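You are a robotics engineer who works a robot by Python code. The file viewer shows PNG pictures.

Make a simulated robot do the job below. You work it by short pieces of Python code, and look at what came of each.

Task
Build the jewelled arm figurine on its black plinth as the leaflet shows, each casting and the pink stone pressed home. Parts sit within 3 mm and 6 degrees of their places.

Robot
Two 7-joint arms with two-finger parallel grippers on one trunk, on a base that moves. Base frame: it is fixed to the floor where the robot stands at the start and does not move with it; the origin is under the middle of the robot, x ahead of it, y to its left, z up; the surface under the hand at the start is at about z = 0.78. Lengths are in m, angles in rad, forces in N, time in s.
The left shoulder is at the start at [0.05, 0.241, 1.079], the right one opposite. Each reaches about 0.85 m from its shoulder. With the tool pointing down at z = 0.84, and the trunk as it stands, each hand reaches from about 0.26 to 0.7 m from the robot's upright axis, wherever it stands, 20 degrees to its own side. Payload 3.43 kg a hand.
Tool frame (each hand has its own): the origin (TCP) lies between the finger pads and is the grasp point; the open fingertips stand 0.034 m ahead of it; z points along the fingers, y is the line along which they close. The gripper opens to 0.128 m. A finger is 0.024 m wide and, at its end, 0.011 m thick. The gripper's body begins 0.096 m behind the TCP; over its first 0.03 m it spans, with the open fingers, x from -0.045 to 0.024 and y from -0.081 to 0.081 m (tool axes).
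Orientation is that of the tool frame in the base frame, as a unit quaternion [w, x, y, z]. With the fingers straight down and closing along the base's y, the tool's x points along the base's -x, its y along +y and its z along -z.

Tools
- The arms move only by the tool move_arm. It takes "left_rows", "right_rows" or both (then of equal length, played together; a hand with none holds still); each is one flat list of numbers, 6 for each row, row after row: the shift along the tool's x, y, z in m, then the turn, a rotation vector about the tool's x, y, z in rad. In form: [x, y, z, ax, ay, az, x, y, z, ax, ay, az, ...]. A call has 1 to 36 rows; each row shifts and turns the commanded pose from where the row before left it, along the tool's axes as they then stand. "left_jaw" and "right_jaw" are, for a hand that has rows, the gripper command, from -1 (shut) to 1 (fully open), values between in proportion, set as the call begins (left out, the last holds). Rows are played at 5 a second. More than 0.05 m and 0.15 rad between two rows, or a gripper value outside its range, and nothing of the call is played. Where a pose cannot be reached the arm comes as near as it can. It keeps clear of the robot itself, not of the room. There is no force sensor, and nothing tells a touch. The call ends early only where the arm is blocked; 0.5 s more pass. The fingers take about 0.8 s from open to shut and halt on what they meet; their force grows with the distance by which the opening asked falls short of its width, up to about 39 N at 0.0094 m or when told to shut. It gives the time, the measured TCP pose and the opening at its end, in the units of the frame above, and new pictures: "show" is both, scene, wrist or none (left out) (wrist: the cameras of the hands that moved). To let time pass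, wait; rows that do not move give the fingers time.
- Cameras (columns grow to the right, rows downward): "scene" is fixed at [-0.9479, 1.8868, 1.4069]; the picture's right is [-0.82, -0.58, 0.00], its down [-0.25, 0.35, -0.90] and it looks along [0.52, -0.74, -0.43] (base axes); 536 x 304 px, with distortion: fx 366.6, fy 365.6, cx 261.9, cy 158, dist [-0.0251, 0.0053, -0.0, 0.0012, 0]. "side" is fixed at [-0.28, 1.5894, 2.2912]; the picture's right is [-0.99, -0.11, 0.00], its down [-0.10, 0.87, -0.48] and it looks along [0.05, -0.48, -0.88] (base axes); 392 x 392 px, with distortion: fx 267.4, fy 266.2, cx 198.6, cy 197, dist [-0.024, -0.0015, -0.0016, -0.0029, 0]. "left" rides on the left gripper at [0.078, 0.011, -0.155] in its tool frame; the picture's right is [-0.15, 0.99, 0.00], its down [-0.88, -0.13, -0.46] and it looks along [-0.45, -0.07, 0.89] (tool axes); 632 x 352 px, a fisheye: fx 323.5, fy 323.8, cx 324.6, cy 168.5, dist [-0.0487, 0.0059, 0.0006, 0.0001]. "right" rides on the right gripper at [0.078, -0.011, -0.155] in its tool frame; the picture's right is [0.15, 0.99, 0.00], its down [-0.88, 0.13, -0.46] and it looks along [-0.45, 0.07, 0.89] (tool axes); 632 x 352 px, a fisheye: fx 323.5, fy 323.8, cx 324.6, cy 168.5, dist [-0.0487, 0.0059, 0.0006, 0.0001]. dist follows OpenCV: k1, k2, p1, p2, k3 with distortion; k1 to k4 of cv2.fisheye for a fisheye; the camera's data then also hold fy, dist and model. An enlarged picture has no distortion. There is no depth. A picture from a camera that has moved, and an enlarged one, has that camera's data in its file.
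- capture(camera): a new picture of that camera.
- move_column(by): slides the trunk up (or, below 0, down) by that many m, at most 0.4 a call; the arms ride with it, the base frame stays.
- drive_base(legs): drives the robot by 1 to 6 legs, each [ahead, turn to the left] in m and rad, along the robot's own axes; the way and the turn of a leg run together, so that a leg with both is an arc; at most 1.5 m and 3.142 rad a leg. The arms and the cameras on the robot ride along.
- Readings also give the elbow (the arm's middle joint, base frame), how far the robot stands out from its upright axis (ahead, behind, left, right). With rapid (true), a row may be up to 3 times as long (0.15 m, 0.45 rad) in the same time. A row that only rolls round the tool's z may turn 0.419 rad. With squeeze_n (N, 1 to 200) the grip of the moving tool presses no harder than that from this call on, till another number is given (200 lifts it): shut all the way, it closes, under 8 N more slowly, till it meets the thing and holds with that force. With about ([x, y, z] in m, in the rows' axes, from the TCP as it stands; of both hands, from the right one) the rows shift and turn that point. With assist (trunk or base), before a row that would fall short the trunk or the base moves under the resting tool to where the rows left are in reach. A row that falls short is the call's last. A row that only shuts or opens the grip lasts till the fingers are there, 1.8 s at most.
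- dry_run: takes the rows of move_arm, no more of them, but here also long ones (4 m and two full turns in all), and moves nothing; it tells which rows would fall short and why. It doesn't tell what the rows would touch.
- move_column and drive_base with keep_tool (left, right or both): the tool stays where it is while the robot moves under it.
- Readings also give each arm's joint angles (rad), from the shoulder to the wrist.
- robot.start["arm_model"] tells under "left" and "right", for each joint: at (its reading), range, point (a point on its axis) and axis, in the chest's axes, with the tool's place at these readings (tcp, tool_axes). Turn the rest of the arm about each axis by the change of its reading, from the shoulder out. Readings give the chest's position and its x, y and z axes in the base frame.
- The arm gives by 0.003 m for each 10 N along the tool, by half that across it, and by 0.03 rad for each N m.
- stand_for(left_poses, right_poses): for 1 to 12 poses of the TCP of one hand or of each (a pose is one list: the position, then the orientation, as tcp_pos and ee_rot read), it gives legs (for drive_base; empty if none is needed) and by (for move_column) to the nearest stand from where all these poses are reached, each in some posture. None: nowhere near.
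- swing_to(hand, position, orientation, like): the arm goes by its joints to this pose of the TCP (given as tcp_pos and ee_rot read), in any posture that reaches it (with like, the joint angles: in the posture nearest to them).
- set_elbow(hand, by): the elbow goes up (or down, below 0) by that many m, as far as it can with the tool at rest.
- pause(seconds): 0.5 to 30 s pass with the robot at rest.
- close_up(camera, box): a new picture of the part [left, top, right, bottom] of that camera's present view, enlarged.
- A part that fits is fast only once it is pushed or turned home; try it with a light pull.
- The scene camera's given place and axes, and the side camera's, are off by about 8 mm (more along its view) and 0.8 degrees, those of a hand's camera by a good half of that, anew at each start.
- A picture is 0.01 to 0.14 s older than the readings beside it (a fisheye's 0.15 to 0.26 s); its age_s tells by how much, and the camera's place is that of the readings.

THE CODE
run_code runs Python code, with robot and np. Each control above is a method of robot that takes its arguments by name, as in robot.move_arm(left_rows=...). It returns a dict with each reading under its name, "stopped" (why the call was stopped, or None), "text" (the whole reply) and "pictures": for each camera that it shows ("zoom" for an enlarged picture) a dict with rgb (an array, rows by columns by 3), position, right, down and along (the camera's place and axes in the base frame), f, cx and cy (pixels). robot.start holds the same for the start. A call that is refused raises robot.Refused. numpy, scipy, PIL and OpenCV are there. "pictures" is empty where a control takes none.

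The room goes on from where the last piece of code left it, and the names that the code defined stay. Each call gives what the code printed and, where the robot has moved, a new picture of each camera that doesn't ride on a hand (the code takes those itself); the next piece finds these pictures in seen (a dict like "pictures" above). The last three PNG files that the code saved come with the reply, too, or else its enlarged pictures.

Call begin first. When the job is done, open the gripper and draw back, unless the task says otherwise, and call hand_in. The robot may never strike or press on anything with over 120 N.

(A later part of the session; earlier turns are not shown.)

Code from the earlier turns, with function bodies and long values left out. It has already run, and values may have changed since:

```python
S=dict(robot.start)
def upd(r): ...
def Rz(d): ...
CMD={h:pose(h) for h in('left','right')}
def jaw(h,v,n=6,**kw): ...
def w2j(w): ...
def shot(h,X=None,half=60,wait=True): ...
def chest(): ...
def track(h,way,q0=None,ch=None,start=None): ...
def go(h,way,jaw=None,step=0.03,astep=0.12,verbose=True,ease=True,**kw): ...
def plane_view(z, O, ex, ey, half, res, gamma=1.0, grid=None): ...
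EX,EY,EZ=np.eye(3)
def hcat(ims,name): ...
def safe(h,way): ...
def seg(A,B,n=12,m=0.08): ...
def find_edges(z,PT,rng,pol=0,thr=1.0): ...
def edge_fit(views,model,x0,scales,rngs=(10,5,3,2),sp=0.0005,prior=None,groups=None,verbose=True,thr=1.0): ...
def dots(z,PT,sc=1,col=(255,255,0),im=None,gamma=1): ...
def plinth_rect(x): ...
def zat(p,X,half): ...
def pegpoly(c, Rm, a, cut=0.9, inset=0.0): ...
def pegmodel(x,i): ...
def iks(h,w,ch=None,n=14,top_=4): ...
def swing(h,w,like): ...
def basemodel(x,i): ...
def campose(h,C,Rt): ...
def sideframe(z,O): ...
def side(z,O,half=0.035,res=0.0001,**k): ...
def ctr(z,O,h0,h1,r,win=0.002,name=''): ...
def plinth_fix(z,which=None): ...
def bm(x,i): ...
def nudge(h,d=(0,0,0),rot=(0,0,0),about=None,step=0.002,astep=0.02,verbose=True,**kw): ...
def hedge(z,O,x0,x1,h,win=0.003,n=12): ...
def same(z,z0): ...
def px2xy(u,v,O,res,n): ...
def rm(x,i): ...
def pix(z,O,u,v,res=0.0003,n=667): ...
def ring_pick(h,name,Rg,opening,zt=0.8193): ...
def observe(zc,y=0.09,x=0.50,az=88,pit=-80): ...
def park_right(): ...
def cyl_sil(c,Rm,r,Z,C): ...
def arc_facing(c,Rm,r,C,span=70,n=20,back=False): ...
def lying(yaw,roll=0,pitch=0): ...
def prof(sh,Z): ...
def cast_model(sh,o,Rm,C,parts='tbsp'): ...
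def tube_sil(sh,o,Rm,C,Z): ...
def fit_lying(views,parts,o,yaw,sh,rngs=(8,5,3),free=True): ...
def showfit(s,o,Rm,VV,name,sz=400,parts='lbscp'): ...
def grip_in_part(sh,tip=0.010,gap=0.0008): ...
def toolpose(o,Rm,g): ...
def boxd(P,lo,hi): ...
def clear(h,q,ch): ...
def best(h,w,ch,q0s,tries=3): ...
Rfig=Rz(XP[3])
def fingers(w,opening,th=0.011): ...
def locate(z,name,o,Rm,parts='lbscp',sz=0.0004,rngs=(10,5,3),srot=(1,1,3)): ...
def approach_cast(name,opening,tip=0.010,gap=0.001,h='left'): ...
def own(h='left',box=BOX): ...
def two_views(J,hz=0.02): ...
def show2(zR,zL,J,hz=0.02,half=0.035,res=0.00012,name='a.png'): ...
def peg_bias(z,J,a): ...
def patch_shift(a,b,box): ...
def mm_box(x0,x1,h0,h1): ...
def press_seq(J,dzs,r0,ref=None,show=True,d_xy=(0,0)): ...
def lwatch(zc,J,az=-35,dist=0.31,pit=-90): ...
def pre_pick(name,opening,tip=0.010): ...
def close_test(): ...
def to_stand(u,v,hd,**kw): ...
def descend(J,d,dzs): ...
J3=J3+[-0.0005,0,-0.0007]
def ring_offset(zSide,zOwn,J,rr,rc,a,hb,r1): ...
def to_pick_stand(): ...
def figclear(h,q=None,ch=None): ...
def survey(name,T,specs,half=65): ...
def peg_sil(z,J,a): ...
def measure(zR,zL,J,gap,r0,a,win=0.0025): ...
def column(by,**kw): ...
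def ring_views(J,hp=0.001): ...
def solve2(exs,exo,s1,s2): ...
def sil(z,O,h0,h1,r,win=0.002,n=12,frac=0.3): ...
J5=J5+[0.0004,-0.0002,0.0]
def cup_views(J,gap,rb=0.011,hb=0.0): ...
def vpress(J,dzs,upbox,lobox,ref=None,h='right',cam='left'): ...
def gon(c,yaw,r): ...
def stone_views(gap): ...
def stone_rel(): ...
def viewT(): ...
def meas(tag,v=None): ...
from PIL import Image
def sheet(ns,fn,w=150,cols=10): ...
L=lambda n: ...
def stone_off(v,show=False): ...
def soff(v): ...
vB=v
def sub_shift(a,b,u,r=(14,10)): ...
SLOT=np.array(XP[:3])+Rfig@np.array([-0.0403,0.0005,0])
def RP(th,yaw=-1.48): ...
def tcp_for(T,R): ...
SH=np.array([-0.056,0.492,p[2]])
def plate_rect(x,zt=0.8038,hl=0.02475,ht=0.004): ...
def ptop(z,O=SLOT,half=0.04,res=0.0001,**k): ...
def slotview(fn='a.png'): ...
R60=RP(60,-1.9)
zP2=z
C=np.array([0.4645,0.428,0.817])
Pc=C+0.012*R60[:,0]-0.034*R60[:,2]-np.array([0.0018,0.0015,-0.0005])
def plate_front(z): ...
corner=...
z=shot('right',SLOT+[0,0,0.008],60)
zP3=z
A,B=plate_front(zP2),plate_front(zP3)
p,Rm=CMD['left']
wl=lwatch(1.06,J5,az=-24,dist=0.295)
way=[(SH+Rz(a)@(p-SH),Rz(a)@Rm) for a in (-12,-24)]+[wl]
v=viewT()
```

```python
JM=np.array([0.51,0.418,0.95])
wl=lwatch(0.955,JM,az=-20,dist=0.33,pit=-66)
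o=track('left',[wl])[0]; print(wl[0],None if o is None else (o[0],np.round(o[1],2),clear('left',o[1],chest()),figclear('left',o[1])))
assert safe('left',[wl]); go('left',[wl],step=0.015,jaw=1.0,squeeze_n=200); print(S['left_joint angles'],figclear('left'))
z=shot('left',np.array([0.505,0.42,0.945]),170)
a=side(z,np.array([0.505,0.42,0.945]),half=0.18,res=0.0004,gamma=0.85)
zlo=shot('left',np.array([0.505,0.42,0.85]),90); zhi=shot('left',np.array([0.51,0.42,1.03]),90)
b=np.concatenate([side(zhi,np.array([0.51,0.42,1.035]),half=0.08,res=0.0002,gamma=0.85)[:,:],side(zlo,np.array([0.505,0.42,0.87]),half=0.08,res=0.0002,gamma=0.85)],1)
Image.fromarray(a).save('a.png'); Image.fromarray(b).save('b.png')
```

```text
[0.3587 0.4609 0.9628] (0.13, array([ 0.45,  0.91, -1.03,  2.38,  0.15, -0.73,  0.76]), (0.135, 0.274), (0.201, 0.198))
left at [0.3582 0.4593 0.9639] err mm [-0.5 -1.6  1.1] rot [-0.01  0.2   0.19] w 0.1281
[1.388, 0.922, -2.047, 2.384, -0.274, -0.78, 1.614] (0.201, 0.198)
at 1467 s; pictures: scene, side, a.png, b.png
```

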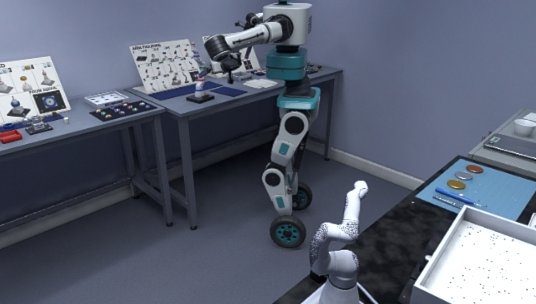

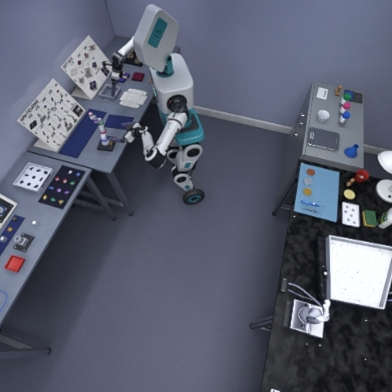

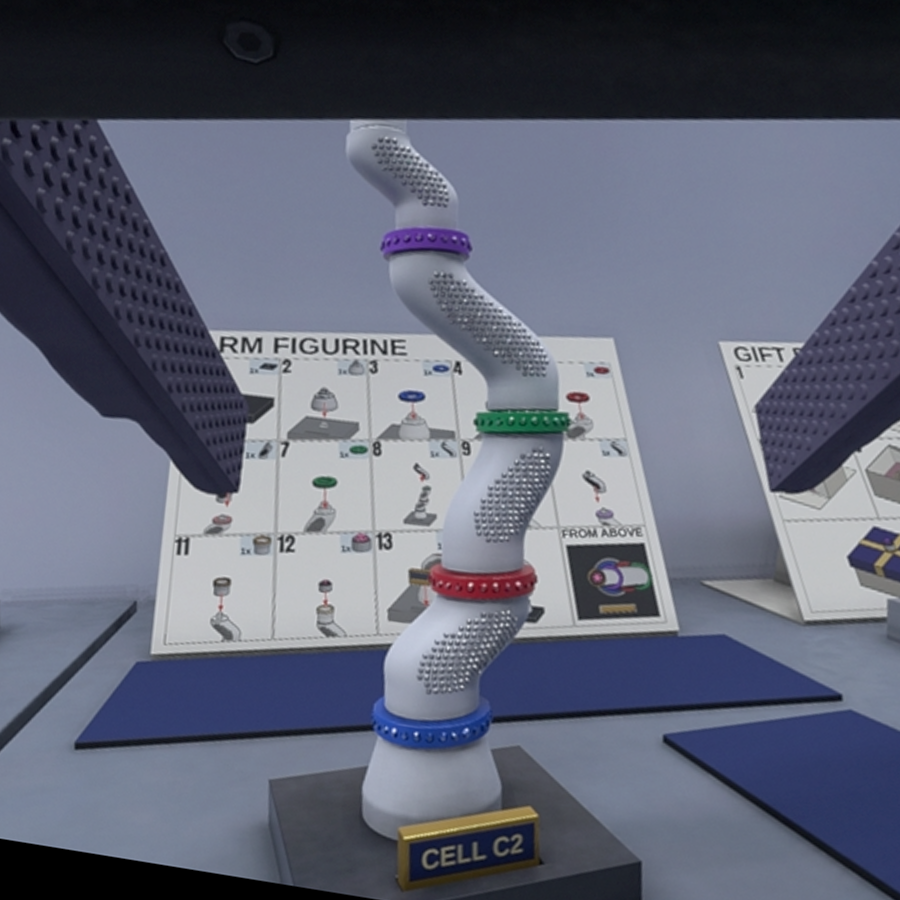

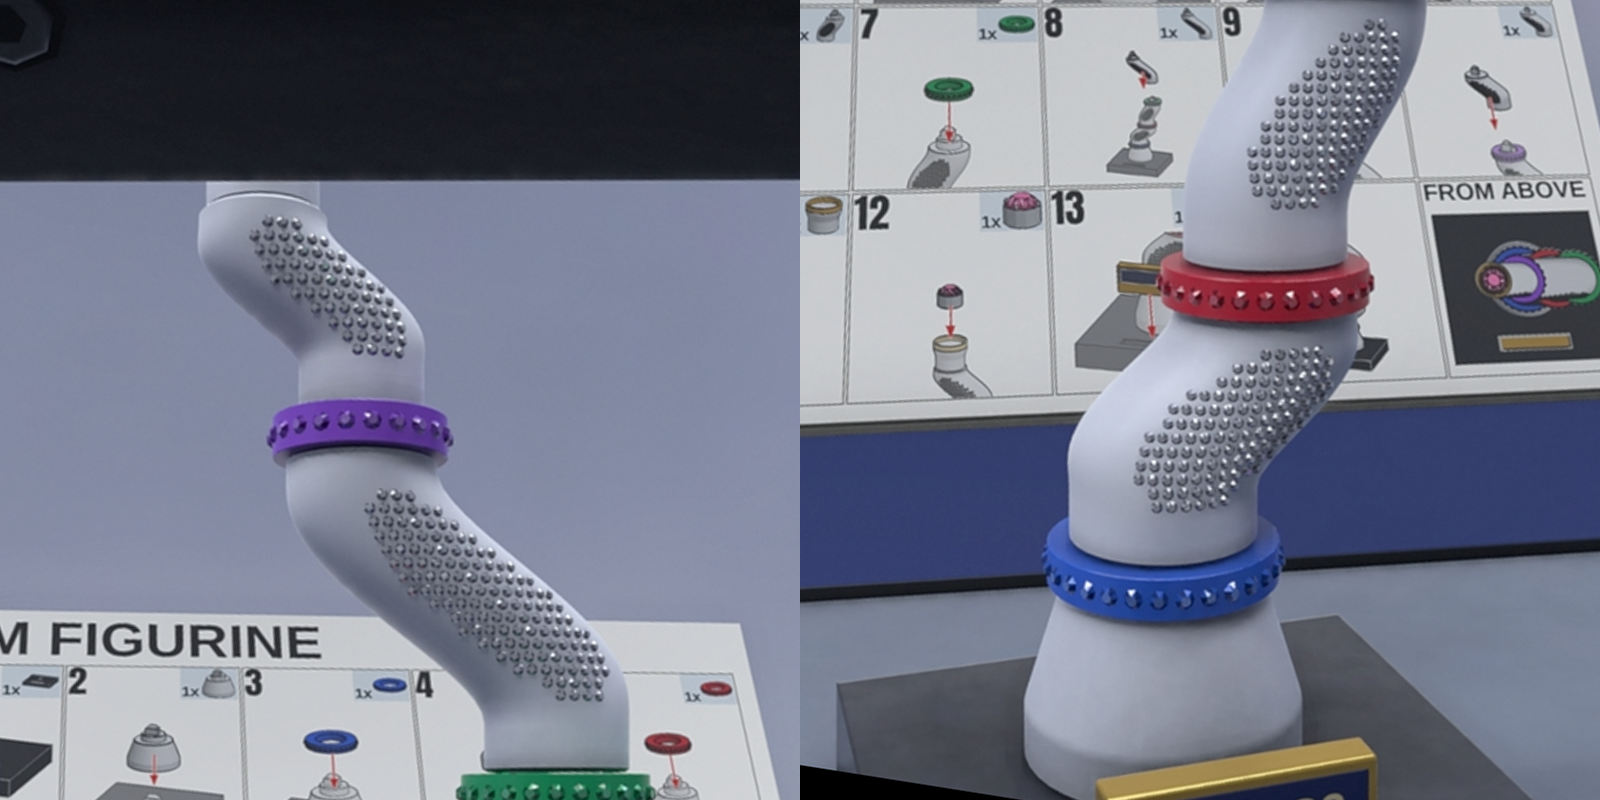

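```python
z=shot('left',J3,35); a=side(z,J3,half=0.03,res=0.0001,gamma=0.85,grid=0.005); Image.fromarray(a).save('a.png')
p,Rm=CMD['left']; SH2=np.array([-0.056,0.492,p[2]])
way=[(SH2+Rz(a_)@(p-SH2)+[0,0,dz],Rz(a_)@Rm) for a_,dz in ((10,0.02),(22,0.04),(34,0.05))]
assert safe('left',way)
for w_ in way:
    go('left',w_,step=0.02,verbose=False); print(S['left_joint angles'],figclear('left'))
r=upd(robot.pause(seconds=3))
print(S['left_tcp_pos'],S['left_width'],S['right_tcp_pos'],S['right_width'])
s1=robot.close_up(camera='scene',box=[130,20,290,130])['pictures']['zoom']['rgb']; s2=robot.close_up(camera='side',box=[20,30,180,190])['pictures']['zoom']['rgb']
Image.fromarray(s1).save('b.png'); Image.fromarray(s2).save('c2.png')
```

```text
[1.442, 1.1, -2.03, 2.419, -0.204, -0.789, 1.613] (0.218, 0.213)
[1.466, 1.33, -1.983, 2.457, -0.119, -0.787, 1.576] (0.259, 0.231)
[1.45, 1.548, -1.93, 2.473, -0.073, -0.785, 1.566] (0.313, 0.276)
[0.3027, 0.6975, 1.0124] 0.1281 [0.501, 0.0417, 0.9712] 0.1281
at 1477 s; pictures: scene, side, a.png, b.png, c2.png
```

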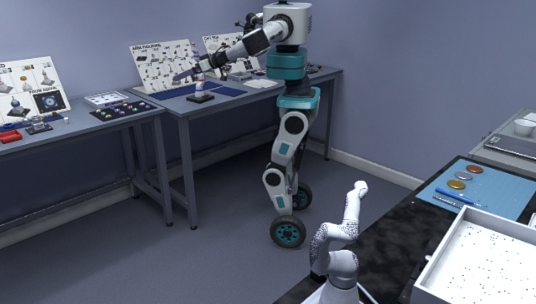

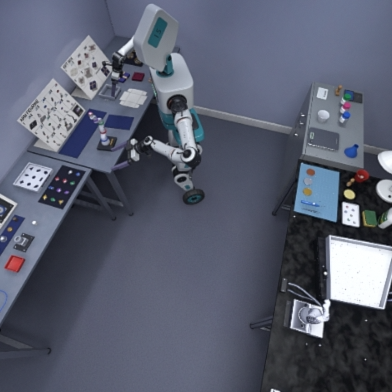

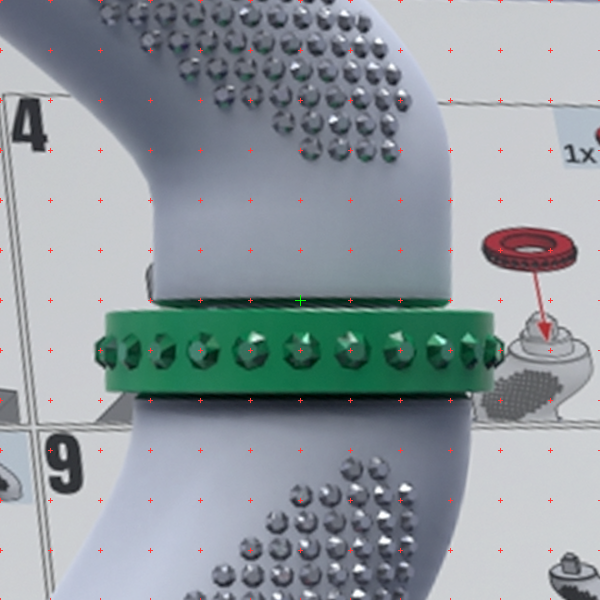

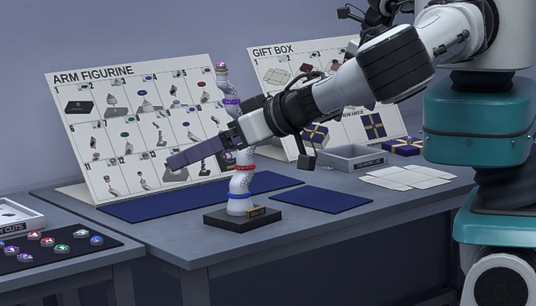

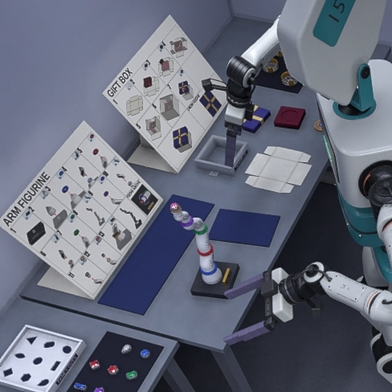

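Request:
hand_in()

```text
Handed in.
```

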